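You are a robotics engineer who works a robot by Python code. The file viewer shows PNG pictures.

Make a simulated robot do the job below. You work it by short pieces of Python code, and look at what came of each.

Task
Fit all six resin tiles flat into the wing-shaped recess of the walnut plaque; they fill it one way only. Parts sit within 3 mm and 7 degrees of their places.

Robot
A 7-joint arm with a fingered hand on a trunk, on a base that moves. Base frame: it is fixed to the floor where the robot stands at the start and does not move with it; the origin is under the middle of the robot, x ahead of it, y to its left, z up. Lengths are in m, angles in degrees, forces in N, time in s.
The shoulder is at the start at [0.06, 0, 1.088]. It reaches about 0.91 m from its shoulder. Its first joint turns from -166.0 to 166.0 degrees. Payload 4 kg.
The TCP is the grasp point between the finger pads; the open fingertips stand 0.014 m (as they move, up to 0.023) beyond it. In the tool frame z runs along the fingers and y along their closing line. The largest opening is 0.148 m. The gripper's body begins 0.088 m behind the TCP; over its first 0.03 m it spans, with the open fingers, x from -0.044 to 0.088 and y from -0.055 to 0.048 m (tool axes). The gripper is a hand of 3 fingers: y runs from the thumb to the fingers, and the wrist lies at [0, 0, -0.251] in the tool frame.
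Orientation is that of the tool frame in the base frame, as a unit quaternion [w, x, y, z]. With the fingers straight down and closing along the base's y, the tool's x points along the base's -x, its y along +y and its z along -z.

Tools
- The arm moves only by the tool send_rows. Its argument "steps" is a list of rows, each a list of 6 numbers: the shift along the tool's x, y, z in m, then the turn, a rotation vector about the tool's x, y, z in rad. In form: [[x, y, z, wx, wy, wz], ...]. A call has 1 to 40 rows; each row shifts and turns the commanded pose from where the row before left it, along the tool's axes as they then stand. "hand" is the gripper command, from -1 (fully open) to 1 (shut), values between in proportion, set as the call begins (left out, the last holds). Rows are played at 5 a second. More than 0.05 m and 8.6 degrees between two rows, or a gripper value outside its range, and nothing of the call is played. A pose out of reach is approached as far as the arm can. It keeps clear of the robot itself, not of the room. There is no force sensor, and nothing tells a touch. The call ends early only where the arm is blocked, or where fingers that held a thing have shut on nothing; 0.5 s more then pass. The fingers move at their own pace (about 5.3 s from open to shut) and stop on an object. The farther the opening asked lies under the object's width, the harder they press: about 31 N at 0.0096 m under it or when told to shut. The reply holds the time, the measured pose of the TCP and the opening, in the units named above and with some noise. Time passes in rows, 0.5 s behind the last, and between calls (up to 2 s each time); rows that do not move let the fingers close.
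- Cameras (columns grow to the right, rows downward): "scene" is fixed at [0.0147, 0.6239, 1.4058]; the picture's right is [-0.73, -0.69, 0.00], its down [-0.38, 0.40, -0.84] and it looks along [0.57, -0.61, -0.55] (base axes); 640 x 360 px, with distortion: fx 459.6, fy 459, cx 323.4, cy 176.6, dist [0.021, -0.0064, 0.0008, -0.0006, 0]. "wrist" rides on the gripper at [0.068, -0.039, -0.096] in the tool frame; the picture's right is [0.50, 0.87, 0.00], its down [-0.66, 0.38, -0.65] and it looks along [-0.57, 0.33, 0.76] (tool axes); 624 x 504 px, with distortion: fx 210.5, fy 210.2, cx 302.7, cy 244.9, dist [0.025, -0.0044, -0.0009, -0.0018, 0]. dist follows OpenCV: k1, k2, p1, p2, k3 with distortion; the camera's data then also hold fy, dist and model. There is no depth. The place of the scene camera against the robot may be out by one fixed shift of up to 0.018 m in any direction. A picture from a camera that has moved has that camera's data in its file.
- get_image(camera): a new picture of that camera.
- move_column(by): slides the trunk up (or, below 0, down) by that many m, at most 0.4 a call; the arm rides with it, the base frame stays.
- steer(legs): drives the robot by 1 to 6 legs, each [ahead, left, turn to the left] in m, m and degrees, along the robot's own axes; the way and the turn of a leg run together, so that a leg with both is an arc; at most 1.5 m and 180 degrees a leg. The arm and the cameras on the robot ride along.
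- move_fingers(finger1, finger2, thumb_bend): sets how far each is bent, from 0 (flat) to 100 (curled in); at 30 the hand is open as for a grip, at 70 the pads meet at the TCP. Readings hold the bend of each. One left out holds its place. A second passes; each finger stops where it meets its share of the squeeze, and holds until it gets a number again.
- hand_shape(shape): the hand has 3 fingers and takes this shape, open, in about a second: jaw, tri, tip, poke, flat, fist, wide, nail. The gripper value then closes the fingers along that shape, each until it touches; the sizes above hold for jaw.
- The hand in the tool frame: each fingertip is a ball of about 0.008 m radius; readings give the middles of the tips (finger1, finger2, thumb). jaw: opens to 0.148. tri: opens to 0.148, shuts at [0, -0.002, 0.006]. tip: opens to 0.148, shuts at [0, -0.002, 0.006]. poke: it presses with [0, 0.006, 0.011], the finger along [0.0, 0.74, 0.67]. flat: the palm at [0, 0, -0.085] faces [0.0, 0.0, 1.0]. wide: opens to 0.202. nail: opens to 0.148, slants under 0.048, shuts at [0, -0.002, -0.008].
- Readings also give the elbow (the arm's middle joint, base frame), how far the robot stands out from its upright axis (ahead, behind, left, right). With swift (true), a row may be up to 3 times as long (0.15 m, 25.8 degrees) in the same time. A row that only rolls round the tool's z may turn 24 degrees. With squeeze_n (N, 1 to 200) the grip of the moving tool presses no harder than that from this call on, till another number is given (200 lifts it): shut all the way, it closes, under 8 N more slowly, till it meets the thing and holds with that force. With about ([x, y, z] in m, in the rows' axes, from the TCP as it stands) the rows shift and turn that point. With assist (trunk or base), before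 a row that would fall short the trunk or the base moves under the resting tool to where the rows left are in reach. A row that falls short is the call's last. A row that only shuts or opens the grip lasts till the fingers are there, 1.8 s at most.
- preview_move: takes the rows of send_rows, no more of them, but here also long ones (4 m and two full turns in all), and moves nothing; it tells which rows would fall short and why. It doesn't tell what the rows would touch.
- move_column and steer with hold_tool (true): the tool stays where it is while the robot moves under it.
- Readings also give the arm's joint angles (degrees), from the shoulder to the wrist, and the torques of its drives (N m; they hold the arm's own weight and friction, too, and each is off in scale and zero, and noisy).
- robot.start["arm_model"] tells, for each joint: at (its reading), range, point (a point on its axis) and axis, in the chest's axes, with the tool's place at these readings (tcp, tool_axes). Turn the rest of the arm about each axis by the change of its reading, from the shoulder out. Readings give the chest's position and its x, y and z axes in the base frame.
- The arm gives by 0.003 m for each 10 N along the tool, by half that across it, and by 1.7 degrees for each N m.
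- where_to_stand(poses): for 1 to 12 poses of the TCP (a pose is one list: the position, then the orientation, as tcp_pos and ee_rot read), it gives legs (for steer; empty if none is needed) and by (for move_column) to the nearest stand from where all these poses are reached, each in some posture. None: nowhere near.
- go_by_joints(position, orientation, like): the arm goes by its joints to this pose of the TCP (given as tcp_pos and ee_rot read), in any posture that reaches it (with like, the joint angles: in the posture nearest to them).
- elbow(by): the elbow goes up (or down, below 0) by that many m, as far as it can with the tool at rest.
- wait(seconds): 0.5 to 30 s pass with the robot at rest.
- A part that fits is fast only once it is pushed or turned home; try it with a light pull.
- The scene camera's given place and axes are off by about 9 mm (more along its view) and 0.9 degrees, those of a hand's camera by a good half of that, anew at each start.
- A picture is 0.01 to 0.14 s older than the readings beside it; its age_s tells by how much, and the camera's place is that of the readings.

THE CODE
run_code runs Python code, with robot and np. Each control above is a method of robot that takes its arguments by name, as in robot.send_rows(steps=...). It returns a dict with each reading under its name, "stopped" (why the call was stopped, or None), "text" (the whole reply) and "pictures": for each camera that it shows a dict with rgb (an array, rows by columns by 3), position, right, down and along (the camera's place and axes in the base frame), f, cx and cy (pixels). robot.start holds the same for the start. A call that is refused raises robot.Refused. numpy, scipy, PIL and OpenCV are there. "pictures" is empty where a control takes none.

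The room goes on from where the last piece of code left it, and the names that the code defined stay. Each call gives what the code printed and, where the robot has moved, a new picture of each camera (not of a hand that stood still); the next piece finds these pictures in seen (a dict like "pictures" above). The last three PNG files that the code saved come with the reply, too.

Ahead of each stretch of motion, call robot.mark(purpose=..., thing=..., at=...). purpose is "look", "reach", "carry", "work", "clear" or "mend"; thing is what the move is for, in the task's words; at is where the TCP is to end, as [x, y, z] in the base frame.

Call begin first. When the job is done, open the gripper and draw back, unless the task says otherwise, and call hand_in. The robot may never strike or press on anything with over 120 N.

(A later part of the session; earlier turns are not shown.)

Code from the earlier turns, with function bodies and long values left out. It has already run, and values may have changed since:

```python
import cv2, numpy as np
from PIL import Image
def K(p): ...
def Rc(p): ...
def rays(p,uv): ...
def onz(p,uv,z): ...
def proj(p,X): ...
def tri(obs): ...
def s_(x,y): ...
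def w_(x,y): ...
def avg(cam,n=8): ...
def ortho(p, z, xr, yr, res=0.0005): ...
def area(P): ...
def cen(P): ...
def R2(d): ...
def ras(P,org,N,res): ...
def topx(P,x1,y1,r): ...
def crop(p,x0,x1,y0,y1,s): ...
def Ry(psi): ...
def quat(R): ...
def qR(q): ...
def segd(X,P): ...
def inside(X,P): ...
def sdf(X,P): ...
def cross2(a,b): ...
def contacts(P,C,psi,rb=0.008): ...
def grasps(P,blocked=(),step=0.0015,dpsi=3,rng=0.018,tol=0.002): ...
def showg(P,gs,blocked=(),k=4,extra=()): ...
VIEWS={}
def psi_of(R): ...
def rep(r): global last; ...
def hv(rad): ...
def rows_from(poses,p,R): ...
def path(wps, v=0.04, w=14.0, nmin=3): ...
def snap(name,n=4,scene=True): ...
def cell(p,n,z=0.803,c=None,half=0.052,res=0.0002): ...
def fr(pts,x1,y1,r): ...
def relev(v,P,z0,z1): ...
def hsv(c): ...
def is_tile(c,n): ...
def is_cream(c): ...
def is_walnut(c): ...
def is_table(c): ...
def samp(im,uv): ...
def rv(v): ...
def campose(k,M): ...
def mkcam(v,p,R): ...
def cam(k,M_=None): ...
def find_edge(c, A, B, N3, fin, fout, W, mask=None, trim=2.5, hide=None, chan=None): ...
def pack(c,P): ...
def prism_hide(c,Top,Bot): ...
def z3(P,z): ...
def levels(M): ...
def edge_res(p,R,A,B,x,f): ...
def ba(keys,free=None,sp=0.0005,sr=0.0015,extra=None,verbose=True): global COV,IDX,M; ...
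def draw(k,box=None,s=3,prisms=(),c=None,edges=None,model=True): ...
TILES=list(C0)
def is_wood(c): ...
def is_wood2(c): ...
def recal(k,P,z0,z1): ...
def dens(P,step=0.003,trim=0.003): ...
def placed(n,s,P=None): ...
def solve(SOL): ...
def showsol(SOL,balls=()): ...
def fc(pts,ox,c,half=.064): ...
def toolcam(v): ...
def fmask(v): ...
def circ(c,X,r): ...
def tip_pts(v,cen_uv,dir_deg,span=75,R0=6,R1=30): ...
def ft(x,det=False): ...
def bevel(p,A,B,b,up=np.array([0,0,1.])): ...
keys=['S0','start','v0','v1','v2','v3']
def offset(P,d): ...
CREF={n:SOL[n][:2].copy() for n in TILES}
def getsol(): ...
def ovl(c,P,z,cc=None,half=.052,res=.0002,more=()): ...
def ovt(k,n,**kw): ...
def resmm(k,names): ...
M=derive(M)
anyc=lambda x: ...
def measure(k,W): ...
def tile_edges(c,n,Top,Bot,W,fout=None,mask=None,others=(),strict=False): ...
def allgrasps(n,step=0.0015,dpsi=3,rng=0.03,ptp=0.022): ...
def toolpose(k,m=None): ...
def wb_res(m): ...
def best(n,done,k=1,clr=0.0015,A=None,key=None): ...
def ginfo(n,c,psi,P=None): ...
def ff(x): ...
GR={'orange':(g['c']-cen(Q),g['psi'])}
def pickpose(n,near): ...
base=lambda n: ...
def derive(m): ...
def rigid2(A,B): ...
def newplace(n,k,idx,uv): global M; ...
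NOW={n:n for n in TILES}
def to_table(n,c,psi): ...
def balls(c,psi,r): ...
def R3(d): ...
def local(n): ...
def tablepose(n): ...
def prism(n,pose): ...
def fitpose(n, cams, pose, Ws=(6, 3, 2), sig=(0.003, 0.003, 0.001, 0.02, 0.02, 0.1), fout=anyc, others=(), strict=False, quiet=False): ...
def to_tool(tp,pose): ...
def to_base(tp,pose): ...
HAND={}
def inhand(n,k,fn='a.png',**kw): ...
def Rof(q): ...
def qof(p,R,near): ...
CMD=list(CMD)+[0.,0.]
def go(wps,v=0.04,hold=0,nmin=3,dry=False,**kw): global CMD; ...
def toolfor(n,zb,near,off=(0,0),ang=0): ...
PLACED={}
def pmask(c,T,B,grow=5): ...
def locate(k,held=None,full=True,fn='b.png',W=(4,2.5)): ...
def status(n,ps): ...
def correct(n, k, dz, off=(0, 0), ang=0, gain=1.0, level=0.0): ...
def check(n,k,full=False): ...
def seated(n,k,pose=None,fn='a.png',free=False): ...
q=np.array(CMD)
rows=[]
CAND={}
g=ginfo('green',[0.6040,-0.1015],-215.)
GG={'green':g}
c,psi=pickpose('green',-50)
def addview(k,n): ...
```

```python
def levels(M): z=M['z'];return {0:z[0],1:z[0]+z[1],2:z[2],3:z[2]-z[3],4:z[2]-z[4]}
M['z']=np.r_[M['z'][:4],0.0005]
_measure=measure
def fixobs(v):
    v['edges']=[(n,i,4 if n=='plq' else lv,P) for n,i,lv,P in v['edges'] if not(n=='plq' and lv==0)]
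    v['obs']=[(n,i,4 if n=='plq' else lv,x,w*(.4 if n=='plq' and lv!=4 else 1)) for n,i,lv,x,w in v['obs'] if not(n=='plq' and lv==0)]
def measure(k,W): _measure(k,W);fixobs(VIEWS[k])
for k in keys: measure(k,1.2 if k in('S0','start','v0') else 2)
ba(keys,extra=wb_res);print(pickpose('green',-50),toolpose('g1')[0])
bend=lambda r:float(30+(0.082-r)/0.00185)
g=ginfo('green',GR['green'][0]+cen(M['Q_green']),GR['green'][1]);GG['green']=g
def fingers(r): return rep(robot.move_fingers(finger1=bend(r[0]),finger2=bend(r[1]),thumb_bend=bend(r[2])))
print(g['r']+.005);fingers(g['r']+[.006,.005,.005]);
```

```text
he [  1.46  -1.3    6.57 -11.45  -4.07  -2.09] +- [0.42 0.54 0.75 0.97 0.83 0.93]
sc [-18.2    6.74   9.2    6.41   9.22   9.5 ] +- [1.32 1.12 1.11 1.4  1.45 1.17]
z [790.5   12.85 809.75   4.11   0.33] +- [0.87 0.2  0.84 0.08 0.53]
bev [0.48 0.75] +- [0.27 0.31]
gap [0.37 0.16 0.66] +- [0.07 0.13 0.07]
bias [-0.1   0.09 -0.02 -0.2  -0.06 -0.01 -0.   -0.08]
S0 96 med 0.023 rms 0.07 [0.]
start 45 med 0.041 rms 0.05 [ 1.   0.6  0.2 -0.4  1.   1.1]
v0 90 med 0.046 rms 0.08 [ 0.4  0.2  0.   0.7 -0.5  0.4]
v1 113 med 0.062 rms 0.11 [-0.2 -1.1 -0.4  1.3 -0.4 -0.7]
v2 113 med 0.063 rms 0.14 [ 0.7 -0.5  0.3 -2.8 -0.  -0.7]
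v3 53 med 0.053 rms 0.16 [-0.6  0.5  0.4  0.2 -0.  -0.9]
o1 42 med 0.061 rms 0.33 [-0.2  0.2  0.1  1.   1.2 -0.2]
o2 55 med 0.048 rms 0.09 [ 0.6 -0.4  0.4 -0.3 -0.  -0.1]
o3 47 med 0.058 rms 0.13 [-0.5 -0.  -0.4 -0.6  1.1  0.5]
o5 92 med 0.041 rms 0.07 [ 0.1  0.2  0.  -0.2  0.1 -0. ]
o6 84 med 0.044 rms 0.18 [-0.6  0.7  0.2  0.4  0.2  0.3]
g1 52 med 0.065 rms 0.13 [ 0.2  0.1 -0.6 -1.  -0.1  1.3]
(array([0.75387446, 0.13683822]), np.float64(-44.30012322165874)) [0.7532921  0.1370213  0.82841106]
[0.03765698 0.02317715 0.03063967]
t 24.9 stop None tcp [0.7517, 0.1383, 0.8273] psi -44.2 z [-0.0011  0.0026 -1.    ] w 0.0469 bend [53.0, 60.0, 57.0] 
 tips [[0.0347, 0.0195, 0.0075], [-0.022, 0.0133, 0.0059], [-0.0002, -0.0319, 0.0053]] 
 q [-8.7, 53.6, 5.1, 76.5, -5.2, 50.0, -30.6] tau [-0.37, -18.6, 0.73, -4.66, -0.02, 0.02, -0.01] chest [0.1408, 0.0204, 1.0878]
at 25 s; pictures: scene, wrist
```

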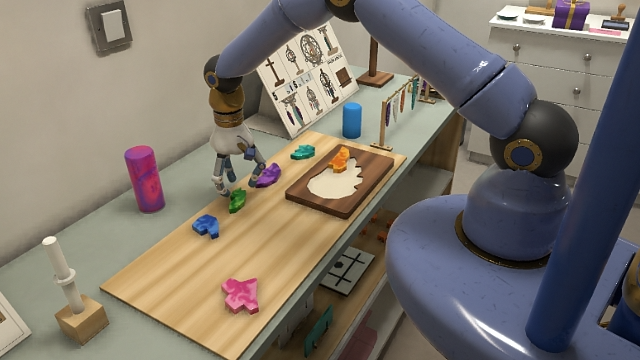

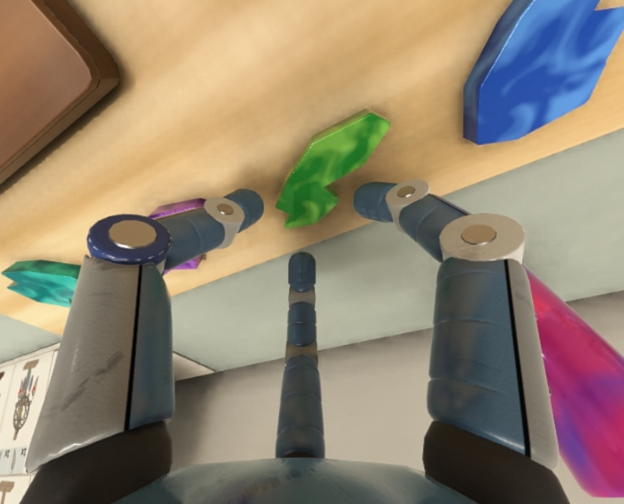

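```python
c,psi=pickpose('green',-50)
go([(c[0]+.0007,c[1],0.8069,psi)],v=0.01)
snap('g2');locate('g2',None,False);resmm('g2',['green'])
HAND['green']=to_tool(toolpose('g2'),tablepose('green'));q=qof(*toolpose('g2'),CMD[3])
gg=ginfo('green',q[:2],q[3],M['green']);print(gg['r'],gg['ang'])
if len([e for e in VIEWS['g2']['edges'] if e[0]=='green'])>=5:
    fingers(gg['r']-0.008)
    v=snap('g3');v['mask']=fmask(v);inhand('green','g3')
```

```text
rows 4 cmd [0.7546, 0.1368, 0.8069, -44.3001, 0.0, 0.0]
t 26.1 stop None tcp [0.7529, 0.1378, 0.8067] psi -44.2 z [-0.0011  0.0026 -1.    ] w 0.0469 bend [53.0, 61.0, 57.0] 
 tips [[0.0347, 0.0195, 0.0075], [-0.021, 0.012, 0.0061], [-0.0002, -0.0319, 0.0053]] 
 q [-8.8, 56.0, 5.0, 75.9, -5.4, 48.2, -30.6] tau [-0.19, -19.14, 0.71, -4.3, 0.0, 0.0, -0.02] chest [0.1408, 0.0204, 1.0878]
bias [-0.1   0.09 -0.02 -0.2  -0.06 -0.01 -0.   -0.08]
g2 51 med 0.085 rms 0.16 [ 0.2  0.2 -0.2  1.3 -0.3 -1.9]
tool [  0.7546   0.1364   0.8074 -44.1315   0.1717  -0.1042] -cmd [ 0.02 -0.4   0.47  0.17  0.17 -0.1 ]
g2 green 0t:-0.4(10) 1b:-0.2(3) 2t:-0.5(12) 3b:0.0(29) 4b:-0.2(39) 5b:-0.2(71) 7t:-0.3(51) 8t:-0.1(9) 9b:-0.1(8) 10t:-0.2(35)
[0.03342115 0.01741784 0.02581174] [20.75529174 12.73491875  2.81618267]
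t 27.4 stop None tcp [0.7528, 0.1378, 0.807] psi -44.2 z [ 0.0008  0.0019 -1.    ] w 0.0304 bend [57.0, 63.0, 64.0] 
 tips [[0.0267, 0.0168, 0.0072], [-0.016, 0.0113, 0.0076], [0.0002, -0.0206, 0.0062]] 
 q [-8.8, 56.0, 5.0, 75.9, -5.4, 48.2, -30.6] tau [-0.17, -18.89, 0.81, -4.29, 0.03, -0.01, -0.03] chest [0.1408, 0.0204, 1.0878]
green change mm/deg [-2.65 -0.44 -1.11  0.32  2.21  0.91] +- [0.13 0.11 0.28 0.84 0.74 0.28] n 17 med 0.11 max 2.37
 tips: off the side [6.8 7.8 4.8] height [10.6  8.8 11.2] tile up in tool [ 0.0355 -0.0143 -0.9993]
at 27 s; pictures: scene, wrist, b.png, a.png
```

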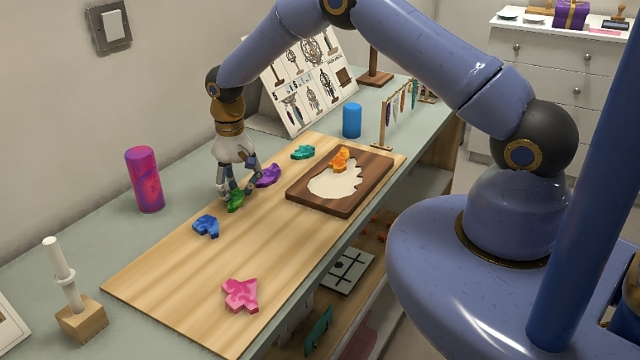

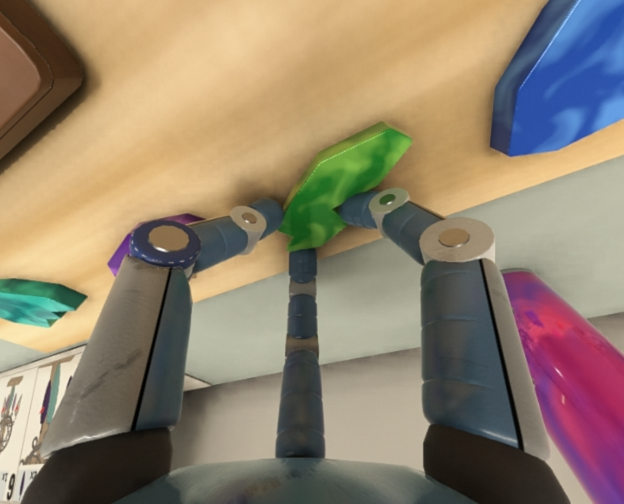

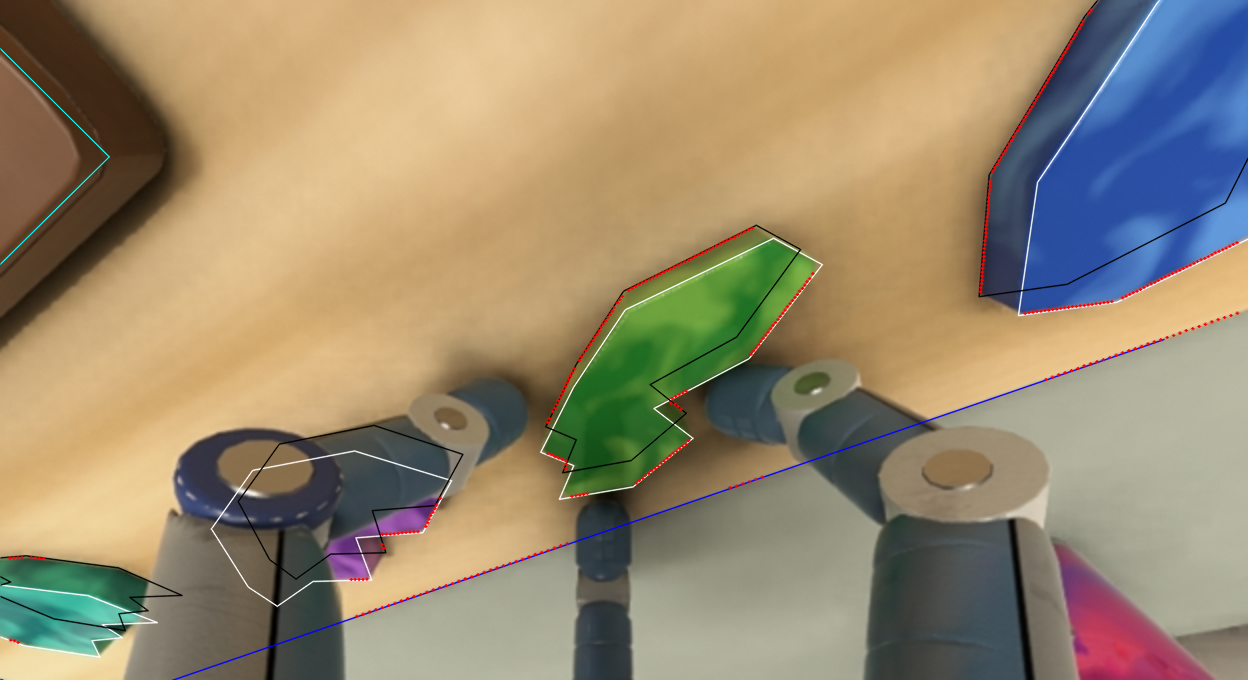

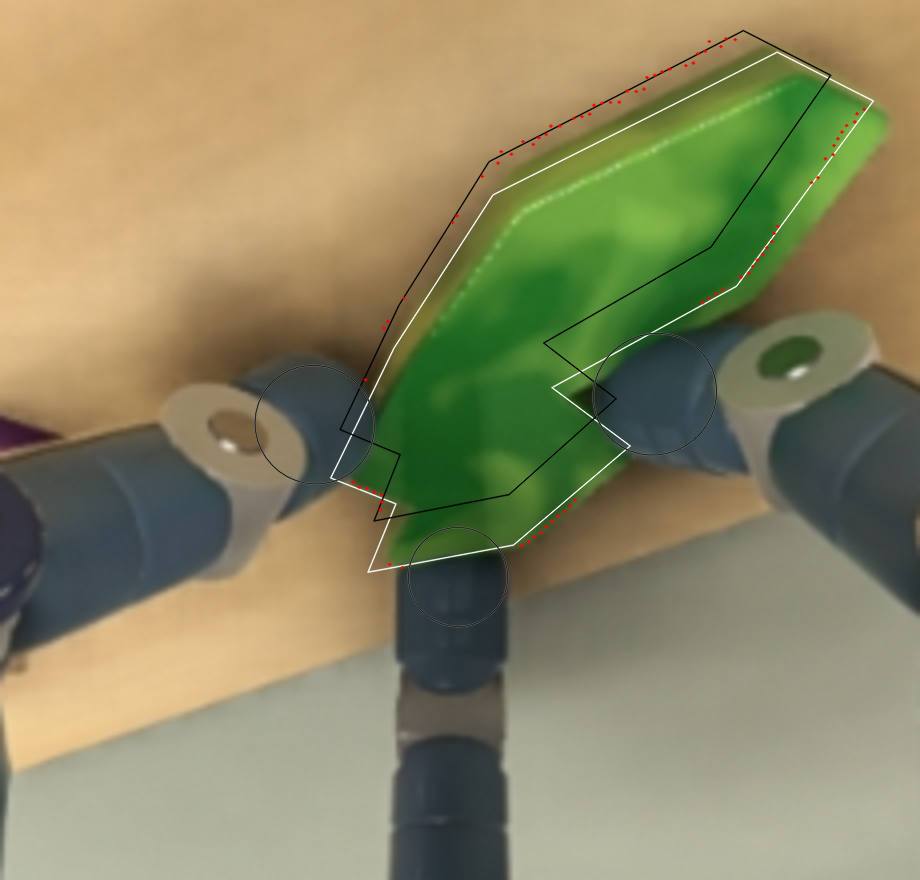

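```python
def coarse(n,c,mask,pose,rng=(0.008,12)):
    from scipy.optimize import minimize
    seg=is_tile(c['rgb'].reshape(-1,3),n).reshape(c['rgb'].shape[:2]);wgt=np.where(seg,1.,-1.)*(~mask);wgt[c['rgb'].min(-1)>200]=0
    mk=lambda x:(pose[0]+pose[1]@np.r_[x[:2]*1e-3,0],pose[1]@R3(x[2]))
    def sc(x):
        T,B=prism(n,mk(x));m=np.zeros(seg.shape,np.uint8)
        for s in(0,.4,.8): cv2.fillPoly(m,[(proj(c,T+s*(B-T))*16).astype(np.int32)],1,shift=4)
        return -wgt[m>0].sum()
    r=minimize(sc,np.zeros(3),method='Nelder-Mead',options=dict(initial_simplex=np.vstack([np.zeros(3),np.eye(3)*3]),xatol=.1,fatol=2));print('coarse',r.x.round(1));return mk(r.x)
v=VIEWS['g3'];HAND['green']=coarse('green',toolcam(v),v['mask'],to_tool(toolpose('g2'),tablepose('green')))
inhand('green','g3',Ws=(4,3,2))
L=(np.array(v['read']['fingertips'])-HAND['green'][0])@HAND['green'][1];X=L[:,:2]+CREF['green'];print(sdf(X,prism('orange',PLACED['orange'])[0][:,:2]))
g=dict(GG['green']);g['X']=X;Image.fromarray(showg(M['Q_green'],[g],[M['Q_orange']],k=1)).resize((760,760)).save('b.png')
```

```text
coarse [-4.  -2.4  1.9]
green change mm/deg [ 1.1   0.06  0.3   0.21 -0.5  -1.94] +- [0.07 0.08 0.18 0.77 0.56 0.34] n 20 med 0.1 max 0.87
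 tips: off the side [6.3 7.1 6.4] height [ 9.6  9.3 10.2] tile up in tool [-0.004   0.0115 -0.9999]
[0.03219133 0.04274588 0.01166645]
0 [ 0.6039 -0.1016] -215.0 [32.7 18.2 25.6] [21. 13.  3.] -12.6 0.0
at 27 s; pictures: a.png, b.png
```

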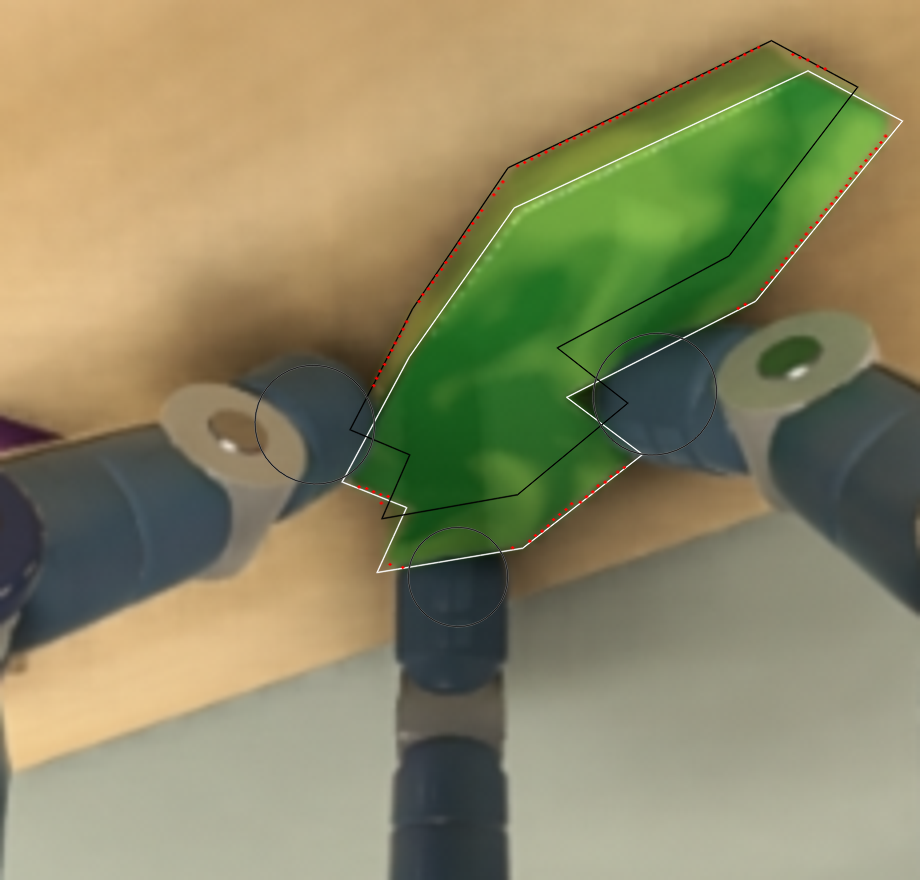

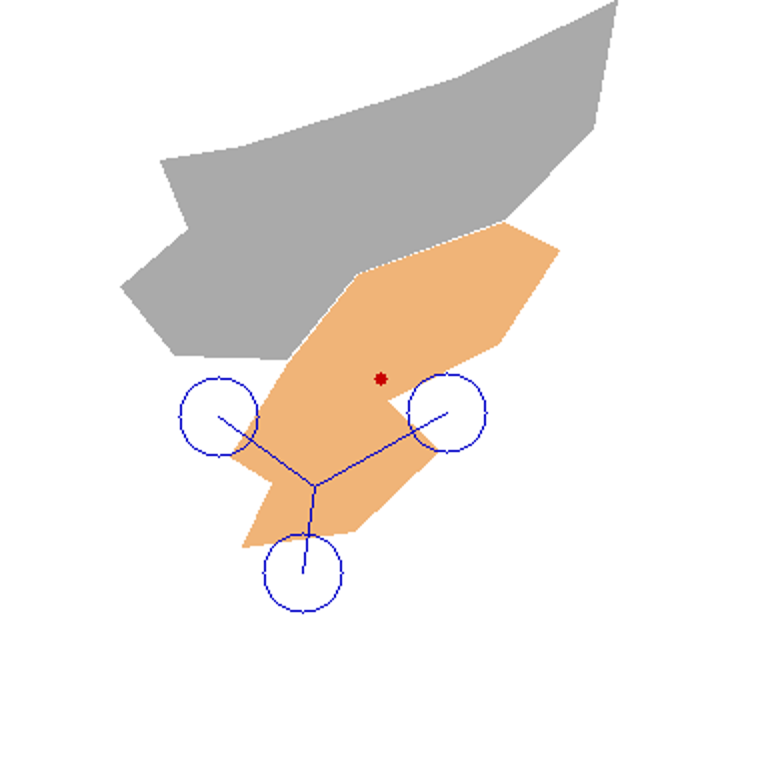

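```python
q=toolfor('green',levels(M)[3]+0.002,-215)
robot.mark(purpose='carry',thing='green resin tile',at=[float(x) for x in q[:3]])
go([(CMD[0]-.001,CMD[1]-.001,0.828,CMD[3])],v=0.012)
v=snap('g4');v['mask']=fmask(v);inhand('green','g4',sig=(3e-3,3e-3,2e-3,.05,.05,.1))
```

```text
rows 3 cmd [0.7536, 0.1358, 0.828, -44.3001, 0.0, 0.0]
t 28.3 stop None tcp [0.7523, 0.1364, 0.8283] psi -44.2 z [ 0.0015  0.0037 -1.    ] w 0.0289 bend [56.0, 63.0, 64.0] 
 tips [[0.0294, 0.0156, 0.0071], [-0.0156, 0.0112, 0.0078], [0.0006, -0.0171, 0.0041]] 
 q [-8.6, 53.6, 5.2, 76.4, -5.3, 50.1, -30.6] tau [-0.35, -18.17, 0.71, -5.0, 0.05, 0.11, -0.02] chest [0.1409, 0.0204, 1.0878]
green change mm/deg [ 1.15  0.1  -0.33  4.54 -2.51  4.47] +- [0.08 0.09 0.19 1.09 0.59 0.51] n 18 med 0.08 max 0.47
 tips: off the side [6.4 5.5 5.2] height [11.2  9.6 10.6] tile up in tool [ 0.0086  0.1009 -0.9949]
at 28 s; pictures: scene, wrist, a.png
```

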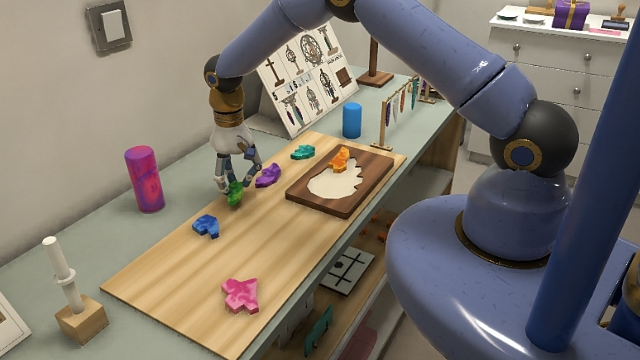

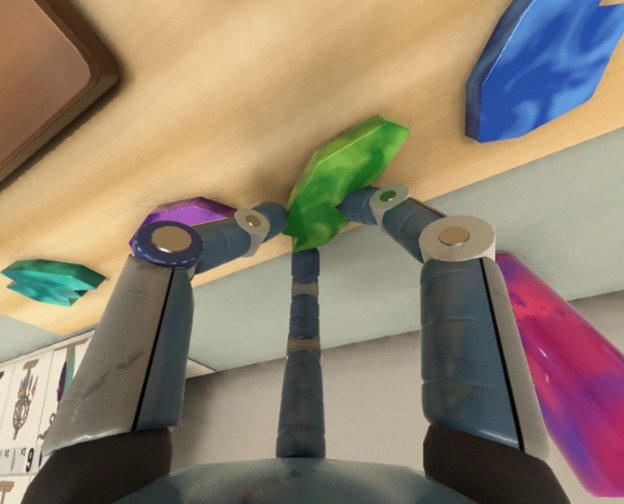

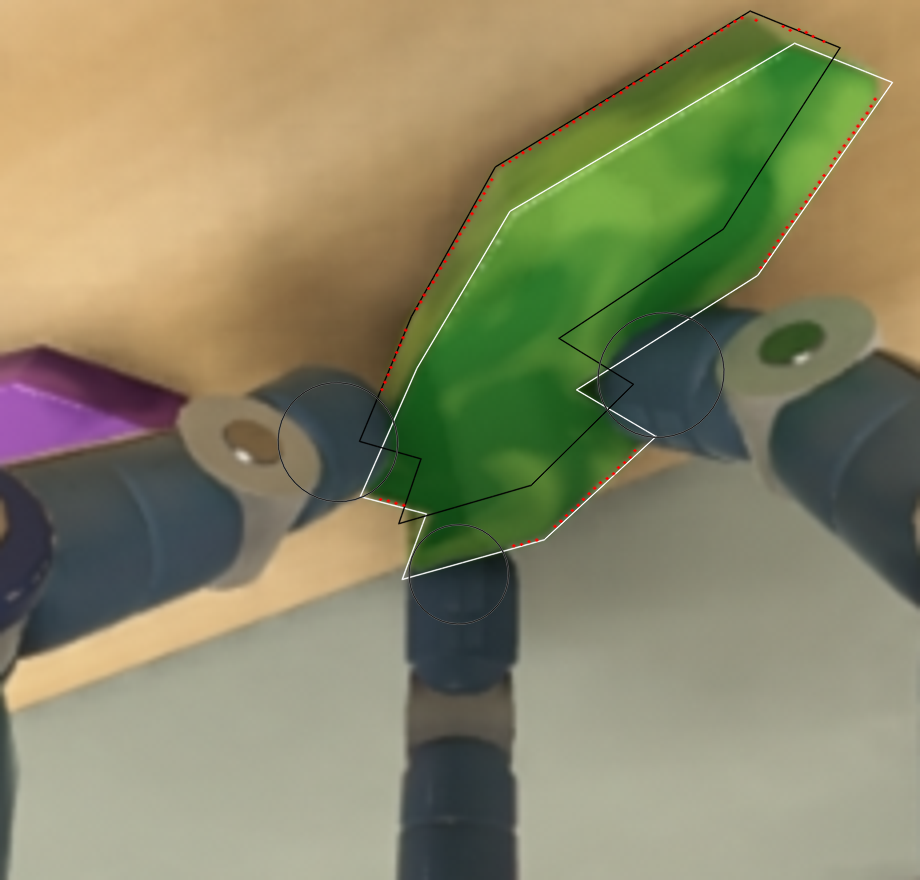

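```python
v=snap('g4b');v['mask']=fmask(v);inhand('green','g4b',sig=(3e-3,3e-3,2e-3,.05,.05,.1))
L=(np.array(v['read']['fingertips'])-HAND['green'][0])@HAND['green'][1];X=L[:,:2]+CREF['green']
g=dict(GG['green']);g['X']=X;Image.fromarray(showg(M['Q_green'],[g],[M['Q_orange']],k=1)).resize((760,760)).save('b.png')
print(toolfor('green',levels(M)[3]+0.002,-215))
crop(v['scene'],205,270,150,225,12).save('c.png')
```

```text
green change mm/deg [ 0.02 -0.02 -0.    0.11 -0.18  0.07] +- [0.08 0.1  0.18 0.99 0.54 0.5 ] n 19 med 0.08 max 0.43
 tips: off the side [6.4 5.5 5.3] height [11.2  9.7 10.6] tile up in tool [ 0.0074  0.1043 -0.9945]
0 [ 0.6039 -0.1016] -215.0 [32.7 18.2 25.6] [21. 13.  3.] -12.6 0.0
[   0.60729767   -0.09610017    0.82407577 -219.35139239   -4.90004233    3.46745232]
at 28 s; pictures: a.png, b.png, c.png
```

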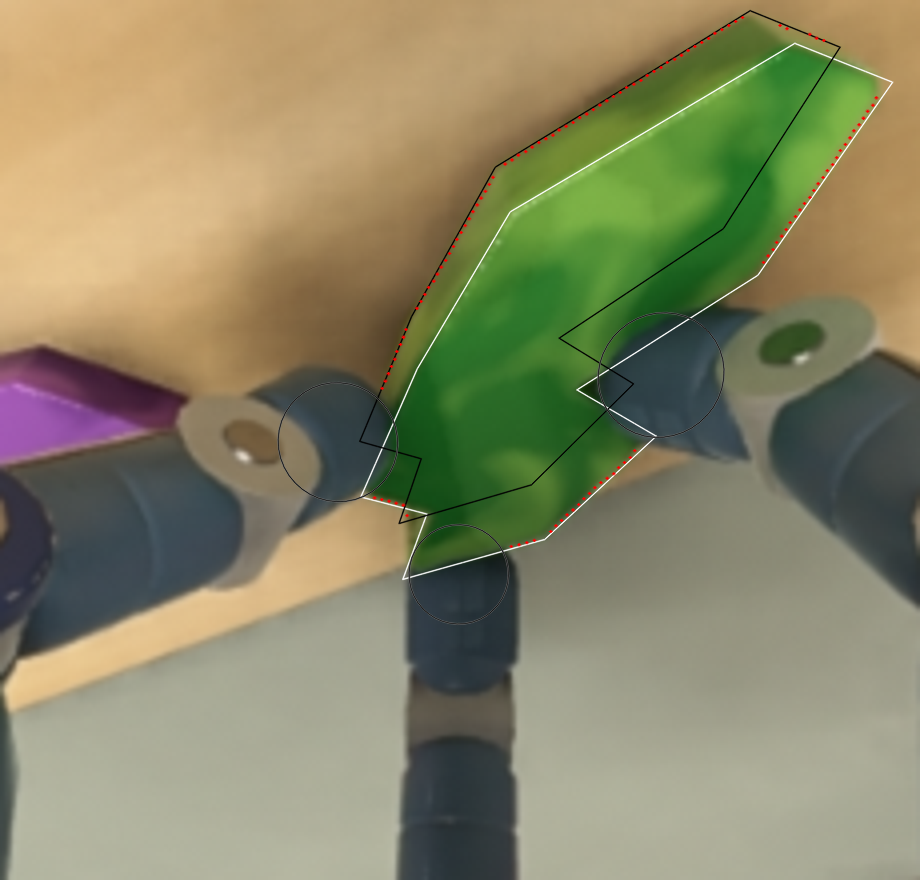

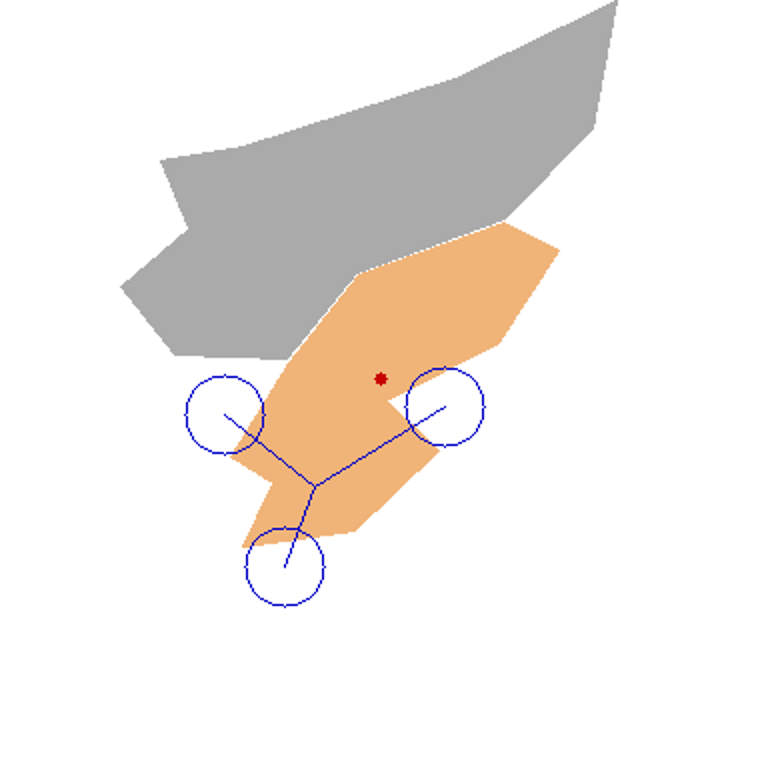

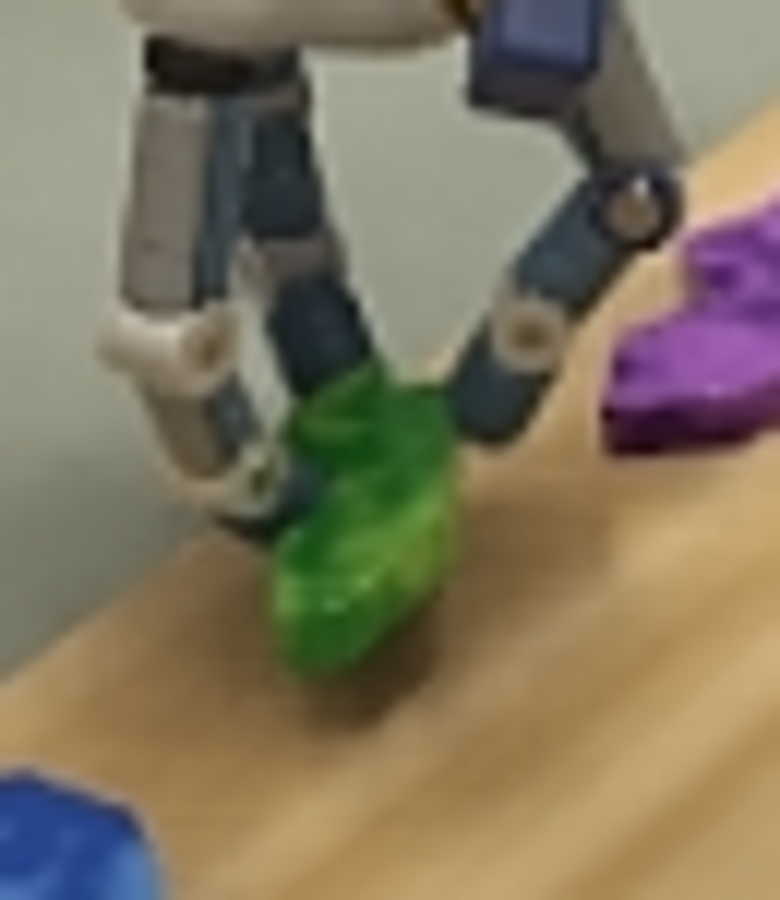

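```python
del NOW['green']
go([(0.712,0.088,0.848,-100,-1,1)])
v=snap('g5');v['mask']=fmask(v);inhand('green','g5',sig=(3e-3,3e-3,2e-3,.05,.05,.1))
```

```text
rows 10 cmd [0.712, 0.088, 0.848, -100.0, -1.0, 1.0]
t 30.8 stop None tcp [0.7111, 0.0877, 0.8471] psi -99.97 z [-0.0158 -0.0185 -0.9997] w 0.0289 bend [56.0, 63.0, 64.0] 
 tips [[0.0288, 0.0151, 0.0066], [-0.0156, 0.0112, 0.0078], [0.0006, -0.0171, 0.0041]] 
 q [-13.5, 45.5, -8.2, 89.4, 7.0, 46.7, 12.8] tau [0.17, -17.19, -0.54, -4.67, -0.04, 0.12, -0.08] chest [0.1409, 0.0204, 1.0878]
green change mm/deg [ 0.02  0.    0.16 -0.79  0.27  0.44] +- [0.07 0.09 0.18 0.91 0.53 0.43] n 20 med 0.09 max 0.44
 tips: off the side [6.1 5.4 5.3] height [11.3  9.7 10.8] tile up in tool [ 0.0023  0.0907 -0.9959]
at 31 s; pictures: scene, wrist, a.png
```

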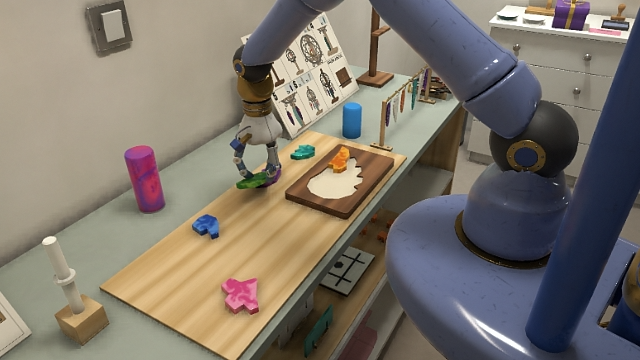

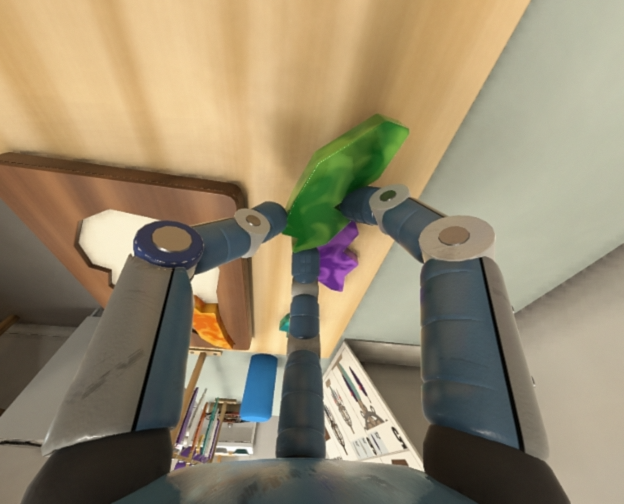

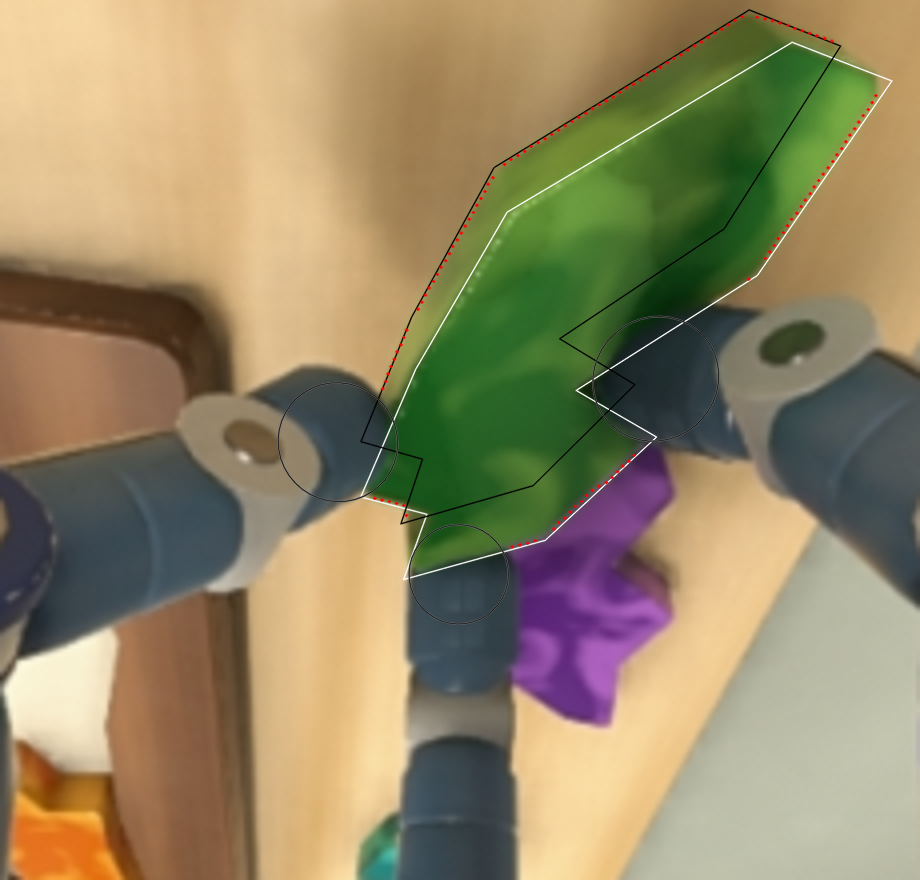

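```python
def scenetool(k):
    p,R=toolpose(k);ps,Rs=campose('S0',M);return mkcam(VIEWS[k]['scene'],R.T@(ps-p),R.T@Rs)
locate('g5','green',True)
cs=scenetool('g5');draw('g5',(225,290,160,205),14,[prism('green',HAND['green'])],c=cs,edges=[],model=False).save('c.png')
Z=levels(M);q=toolfor('green',Z[3]+M['z'][1]+0.006,-215);print(q)
w=q.copy();w[:3]+=[.008,.02,.010];w[3]+=14
go([w,q],dry=True)
go([w,q])
check('green','g6',True)
```

```text
he [  2.02  -1.44   6.32 -11.25  -3.47  -2.64] +- [0.36 0.52 0.67 0.91 0.78 0.89]
sc [-17.2    6.83   8.56   6.2    8.08   9.53] +- [1.25 1.12 1.08 1.4  1.36 1.13]
z [790.59  12.88 809.87   4.1    0.09] +- [0.84 0.2  0.8  0.08 0.5 ]
bev [0.52 0.79] +- [0.27 0.31]
gap [0.39 0.12 0.66] +- [0.06 0.12 0.07]
bias [-0.11  0.09  0.02 -0.19 -0.06 -0.04 -0.01 -0.07]
g5 26 med 0.051 rms 0.17 [ 0.6 -0.4 -0.2  1.2 -0.8  0.2]
tool [  0.7114   0.088    0.8478 -99.9157  -0.9593   0.8797] -cmd [-0.56 -0.   -0.22  0.08  0.04 -0.12]
[   0.60736042   -0.09618096    0.84111494 -219.7816155    -4.0813344     3.23019605]
18 every row is in reach
fingertips at the last pose, as now bent (base frame): [[0.619, -0.126, 0.836], [0.587, -0.095, 0.834], [0.618, -0.082, 0.834]]
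rows 18 cmd [0.6074, -0.0962, 0.8411, -219.7816, -4.0813, 3.2302]
t 34.6 stop None tcp [0.608, -0.0948, 0.8411] psi 140.1 z [-0.0537 -0.0719 -0.996 ] w 0.0289 bend [56.0, 63.0, 64.0] 
 tips [[0.0288, 0.0151, 0.0066], [-0.0156, 0.0112, 0.0078], [0.0006, -0.0171, 0.0041]] 
 q [-17.4, 42.3, -38.8, 111.5, 32.3, 40.1, 90.0] tau [-0.54, -13.68, -3.46, -3.0, -0.06, -0.1, -0.01] chest [0.1408, 0.0204, 1.0878]
green change mm/deg [ 0.61 -1.13  0.23  0.05 -0.36  0.19] +- [0.07 0.07 0.14 0.48 0.38 0.26] n 20 med 0.06 max 0.41
 tips: off the side [5.4 5.5 5.7] height [11.1  9.7 10.6] tile up in tool [-0.0021  0.0953 -0.9954]
he [  1.49  -1.26   6.36 -10.88  -3.8   -2.22] +- [0.25 0.5  0.59 0.84 0.75 0.86]
sc [-18.24   6.69   9.11   6.3    9.4    9.27] +- [1.14 1.11 1.03 1.39 1.18 1.07]
z [790.57  12.87 809.86   4.11  -0.06] +- [0.8  0.2  0.77 0.08 0.31]
bev [0.51 0.77] +- [0.27 0.31]
gap [0.39 0.13 0.68] +- [0.06 0.12 0.06]
bias [-0.11  0.09  0.01 -0.22 -0.06 -0.02 -0.02 -0.09]
g6 42 med 0.042 rms 0.1 [ 0.1  0.6  0.5  0.2 -0.2 -0.7]
tool [   0.6081   -0.0957    0.8413 -219.9779   -4.0848    3.1467] -cmd [ 0.75  0.44  0.19 -0.2  -0.   -0.08]
green: off [ 1.31 -0.76] turn -0.00 up [-0.008 -0.001  1.   ] bottom over floor 19.1..19.6 wall -0.33 orange -0.52
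at 35 s; pictures: scene, wrist, c.png, a.png, b.png
```

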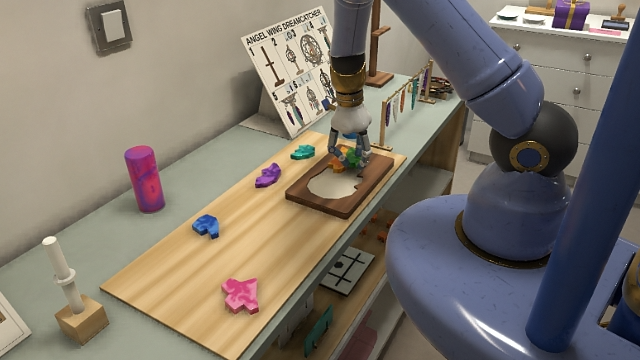

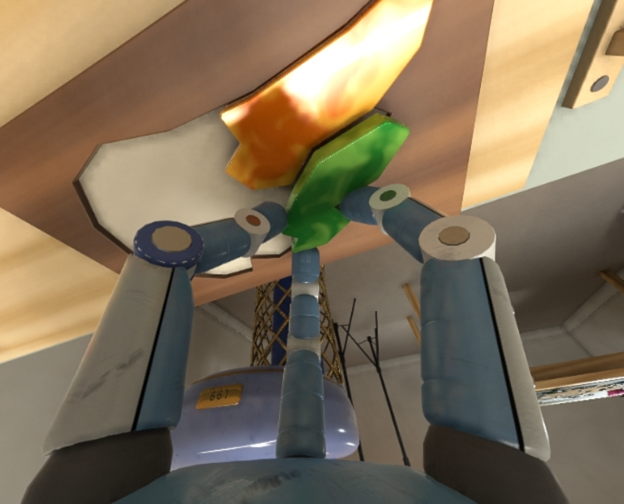

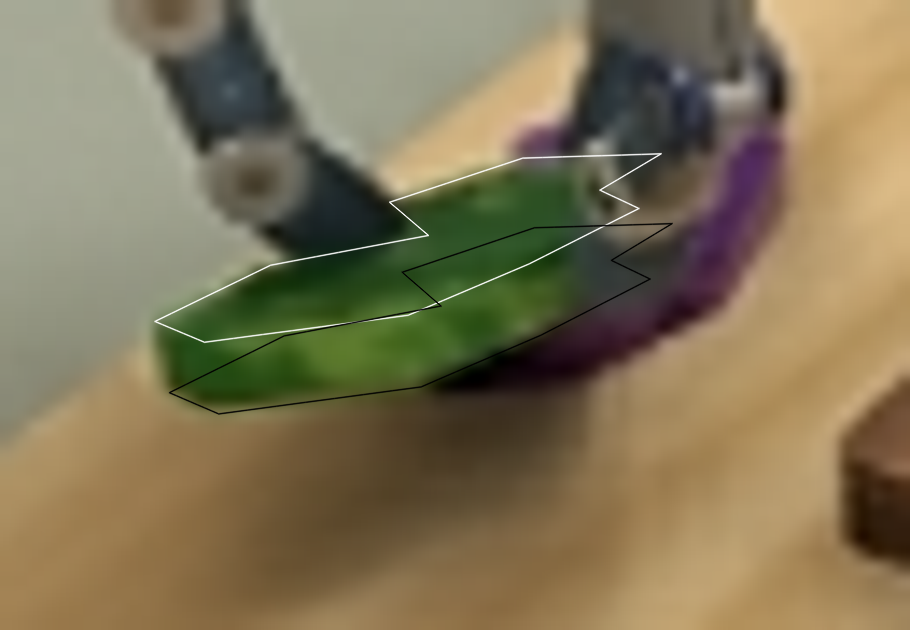

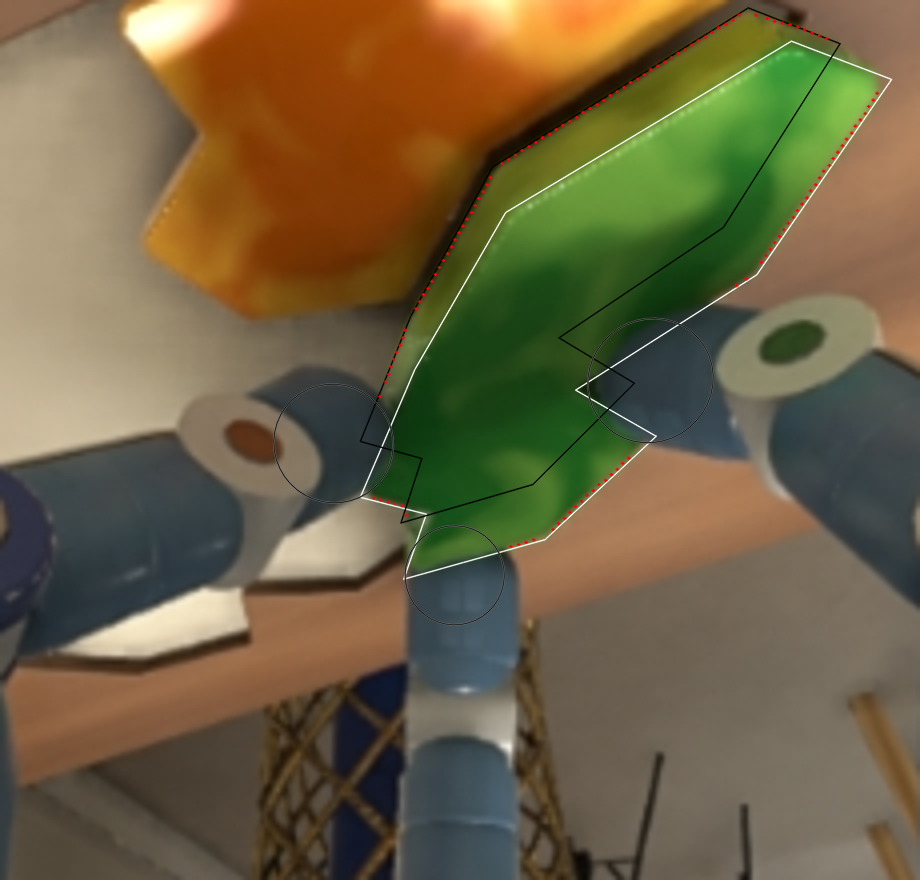

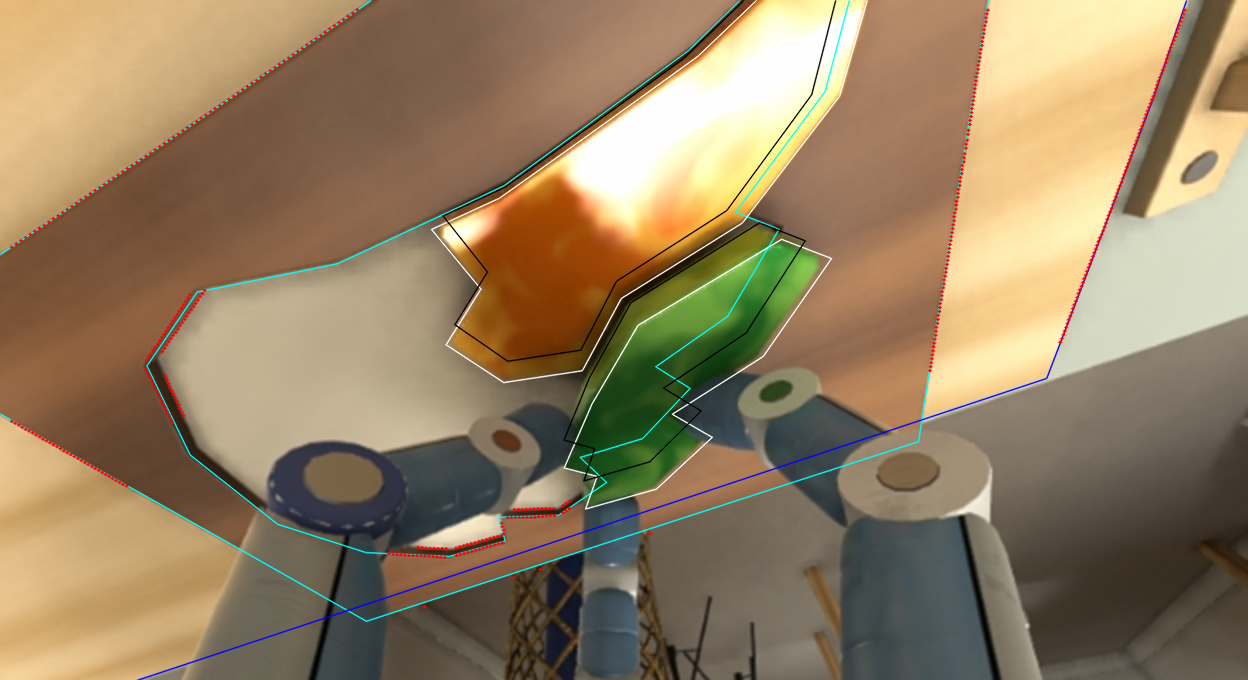

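```python
def is_cream(c):
    h=hsv(c);return (h[:,0]>25)&(h[:,0]<70)&(h[:,1]<0.32)&(h[:,1]>0.05)&(h[:,2]>0.42)
def is_walnut(c):
    h=hsv(c);return (h[:,0]>5)&(h[:,0]<45)&(h[:,1]>0.2)&(h[:,2]<0.85)
def reflat(n,k,held=None,quiet=False):
    v=VIEWS[k];c=cam(k);oth=[prism(m,p) for m,p in PLACED.items() if m!=n]+([prism(held,to_base(toolpose(k),HAND[held]))] if held else [])
    p0=(np.r_[PLACED[n][0][:2],levels(M)[3]],PLACED[n][1])
    pf,E=fitpose(n,[(c,v['fm'])],p0,Ws=(3,2),sig=(.5e-3,.5e-3,1e-6,1e-6,1e-6,.01),others=oth,quiet=quiet);PLACED[n]=pf;status(n,pf);return E[0]
def check(n,k,full=False):
    v=snap(k);v['mask']=fmask(v);inhand(n,k,Ws=(4,2),sig=(1e-3,1e-3,.5e-3,.01,.01,.03));locate(k,n,full)
    if full: HAND[n],_=fitpose(n,[(toolcam(v),v['fm'])],HAND[n],Ws=(3,2),sig=(1e-3,1e-3,.5e-3,.01,.01,.03),quiet=True)
    status(n,to_base(toolpose(k),HAND[n]))
def roomy(n,pull=0.15,wall=0.2):
    from scipy.optimize import minimize
    Q=M['Q_'+n]-CREF[n];D=dens(Q,.002,.001);oth=[prism(m,p)[0][:,:2] for m,p in PLACED.items() if m!=n]
    def f(x):
        X=D@R2(x[2]).T+CREF[n]+x[:2]*1e-3;d=np.min([-sdf(X,M['rim'])*1e3-wall]+[sdf(X,o)*1e3 for o in oth],0)
        return np.log(np.exp(-d*6).sum())/6+pull*(x[0]**2+x[1]**2+.3*x[2]**2)
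    x=minimize(f,np.zeros(3),method='Powell').x;print('roomy',x.round(2));status(n,(np.r_[CREF[n]+x[:2]*1e-3,levels(M)[3]],R3(x[2])));return x[:2]*1e-3,x[2]
locate('g6','green',True);v=VIEWS['g6']
HAND['green'],E=fitpose('green',[(toolcam(v),v['fm'])],HAND['green'],Ws=(3,2),sig=(1e-3,1e-3,.5e-3,.01,.01,.03))
e=reflat('orange','g6','green');status('green',to_base(toolpose('g6'),HAND['green']));TG=roomy('green')
draw('g6',(200,460,0,270),4,[prism('orange',PLACED['orange'])],edges=e,model=False).save('a.png')
```

```text
he [  1.48  -1.26   6.37 -10.81  -3.82  -2.22] +- [0.25 0.5  0.59 0.83 0.75 0.86]
sc [-18.27   6.66   9.12   6.28   9.44   9.26] +- [1.14 1.1  1.03 1.39 1.18 1.07]
z [790.56  12.87 809.85   4.11  -0.07] +- [0.8  0.2  0.77 0.08 0.31]
bev [0.51 0.77] +- [0.27 0.31]
gap [0.39 0.13 0.68] +- [0.06 0.12 0.06]
bias [-0.11  0.09  0.01 -0.22 -0.06 -0.02 -0.02 -0.09]
g6 44 med 0.043 rms 0.12 [ 0.1  0.5  0.5  0.2 -0.2 -0.5]
tool [   0.6081   -0.0958    0.8413 -219.9712   -4.086     3.1412] -cmd [ 0.75  0.42  0.19 -0.19 -0.   -0.09]
green change mm/deg [ 0.06  1.21  0.04  0.03 -0.18  0.03] +- [0.07 0.07 0.14 0.47 0.38 0.26] n 20 med 0.06 max 0.43
orange change mm/deg [ 0.25 -0.4   0.    0.   -0.    0.07] +- [0.03 0.05 0.   0.   0.   0.07] n 25 med 0.14 max 1.62
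orange: off [-0.17  0.11] turn -0.21 up [-0. -0.  1.] bottom over floor 0.0..0.0 wall 1.01
green: off [1.38 0.43] turn 0.04 up [-0.011 -0.001  1.   ] bottom over floor 19.1..19.7 wall 0.16 orange -0.89
roomy [-0.15  0.13 -0.28]
green: off [-0.15  0.13] turn -0.28 up [ 0. -0.  1.] bottom over floor 0.0..0.0 wall 1.01 orange 0.79
at 35 s; pictures: b.png, a.png
```

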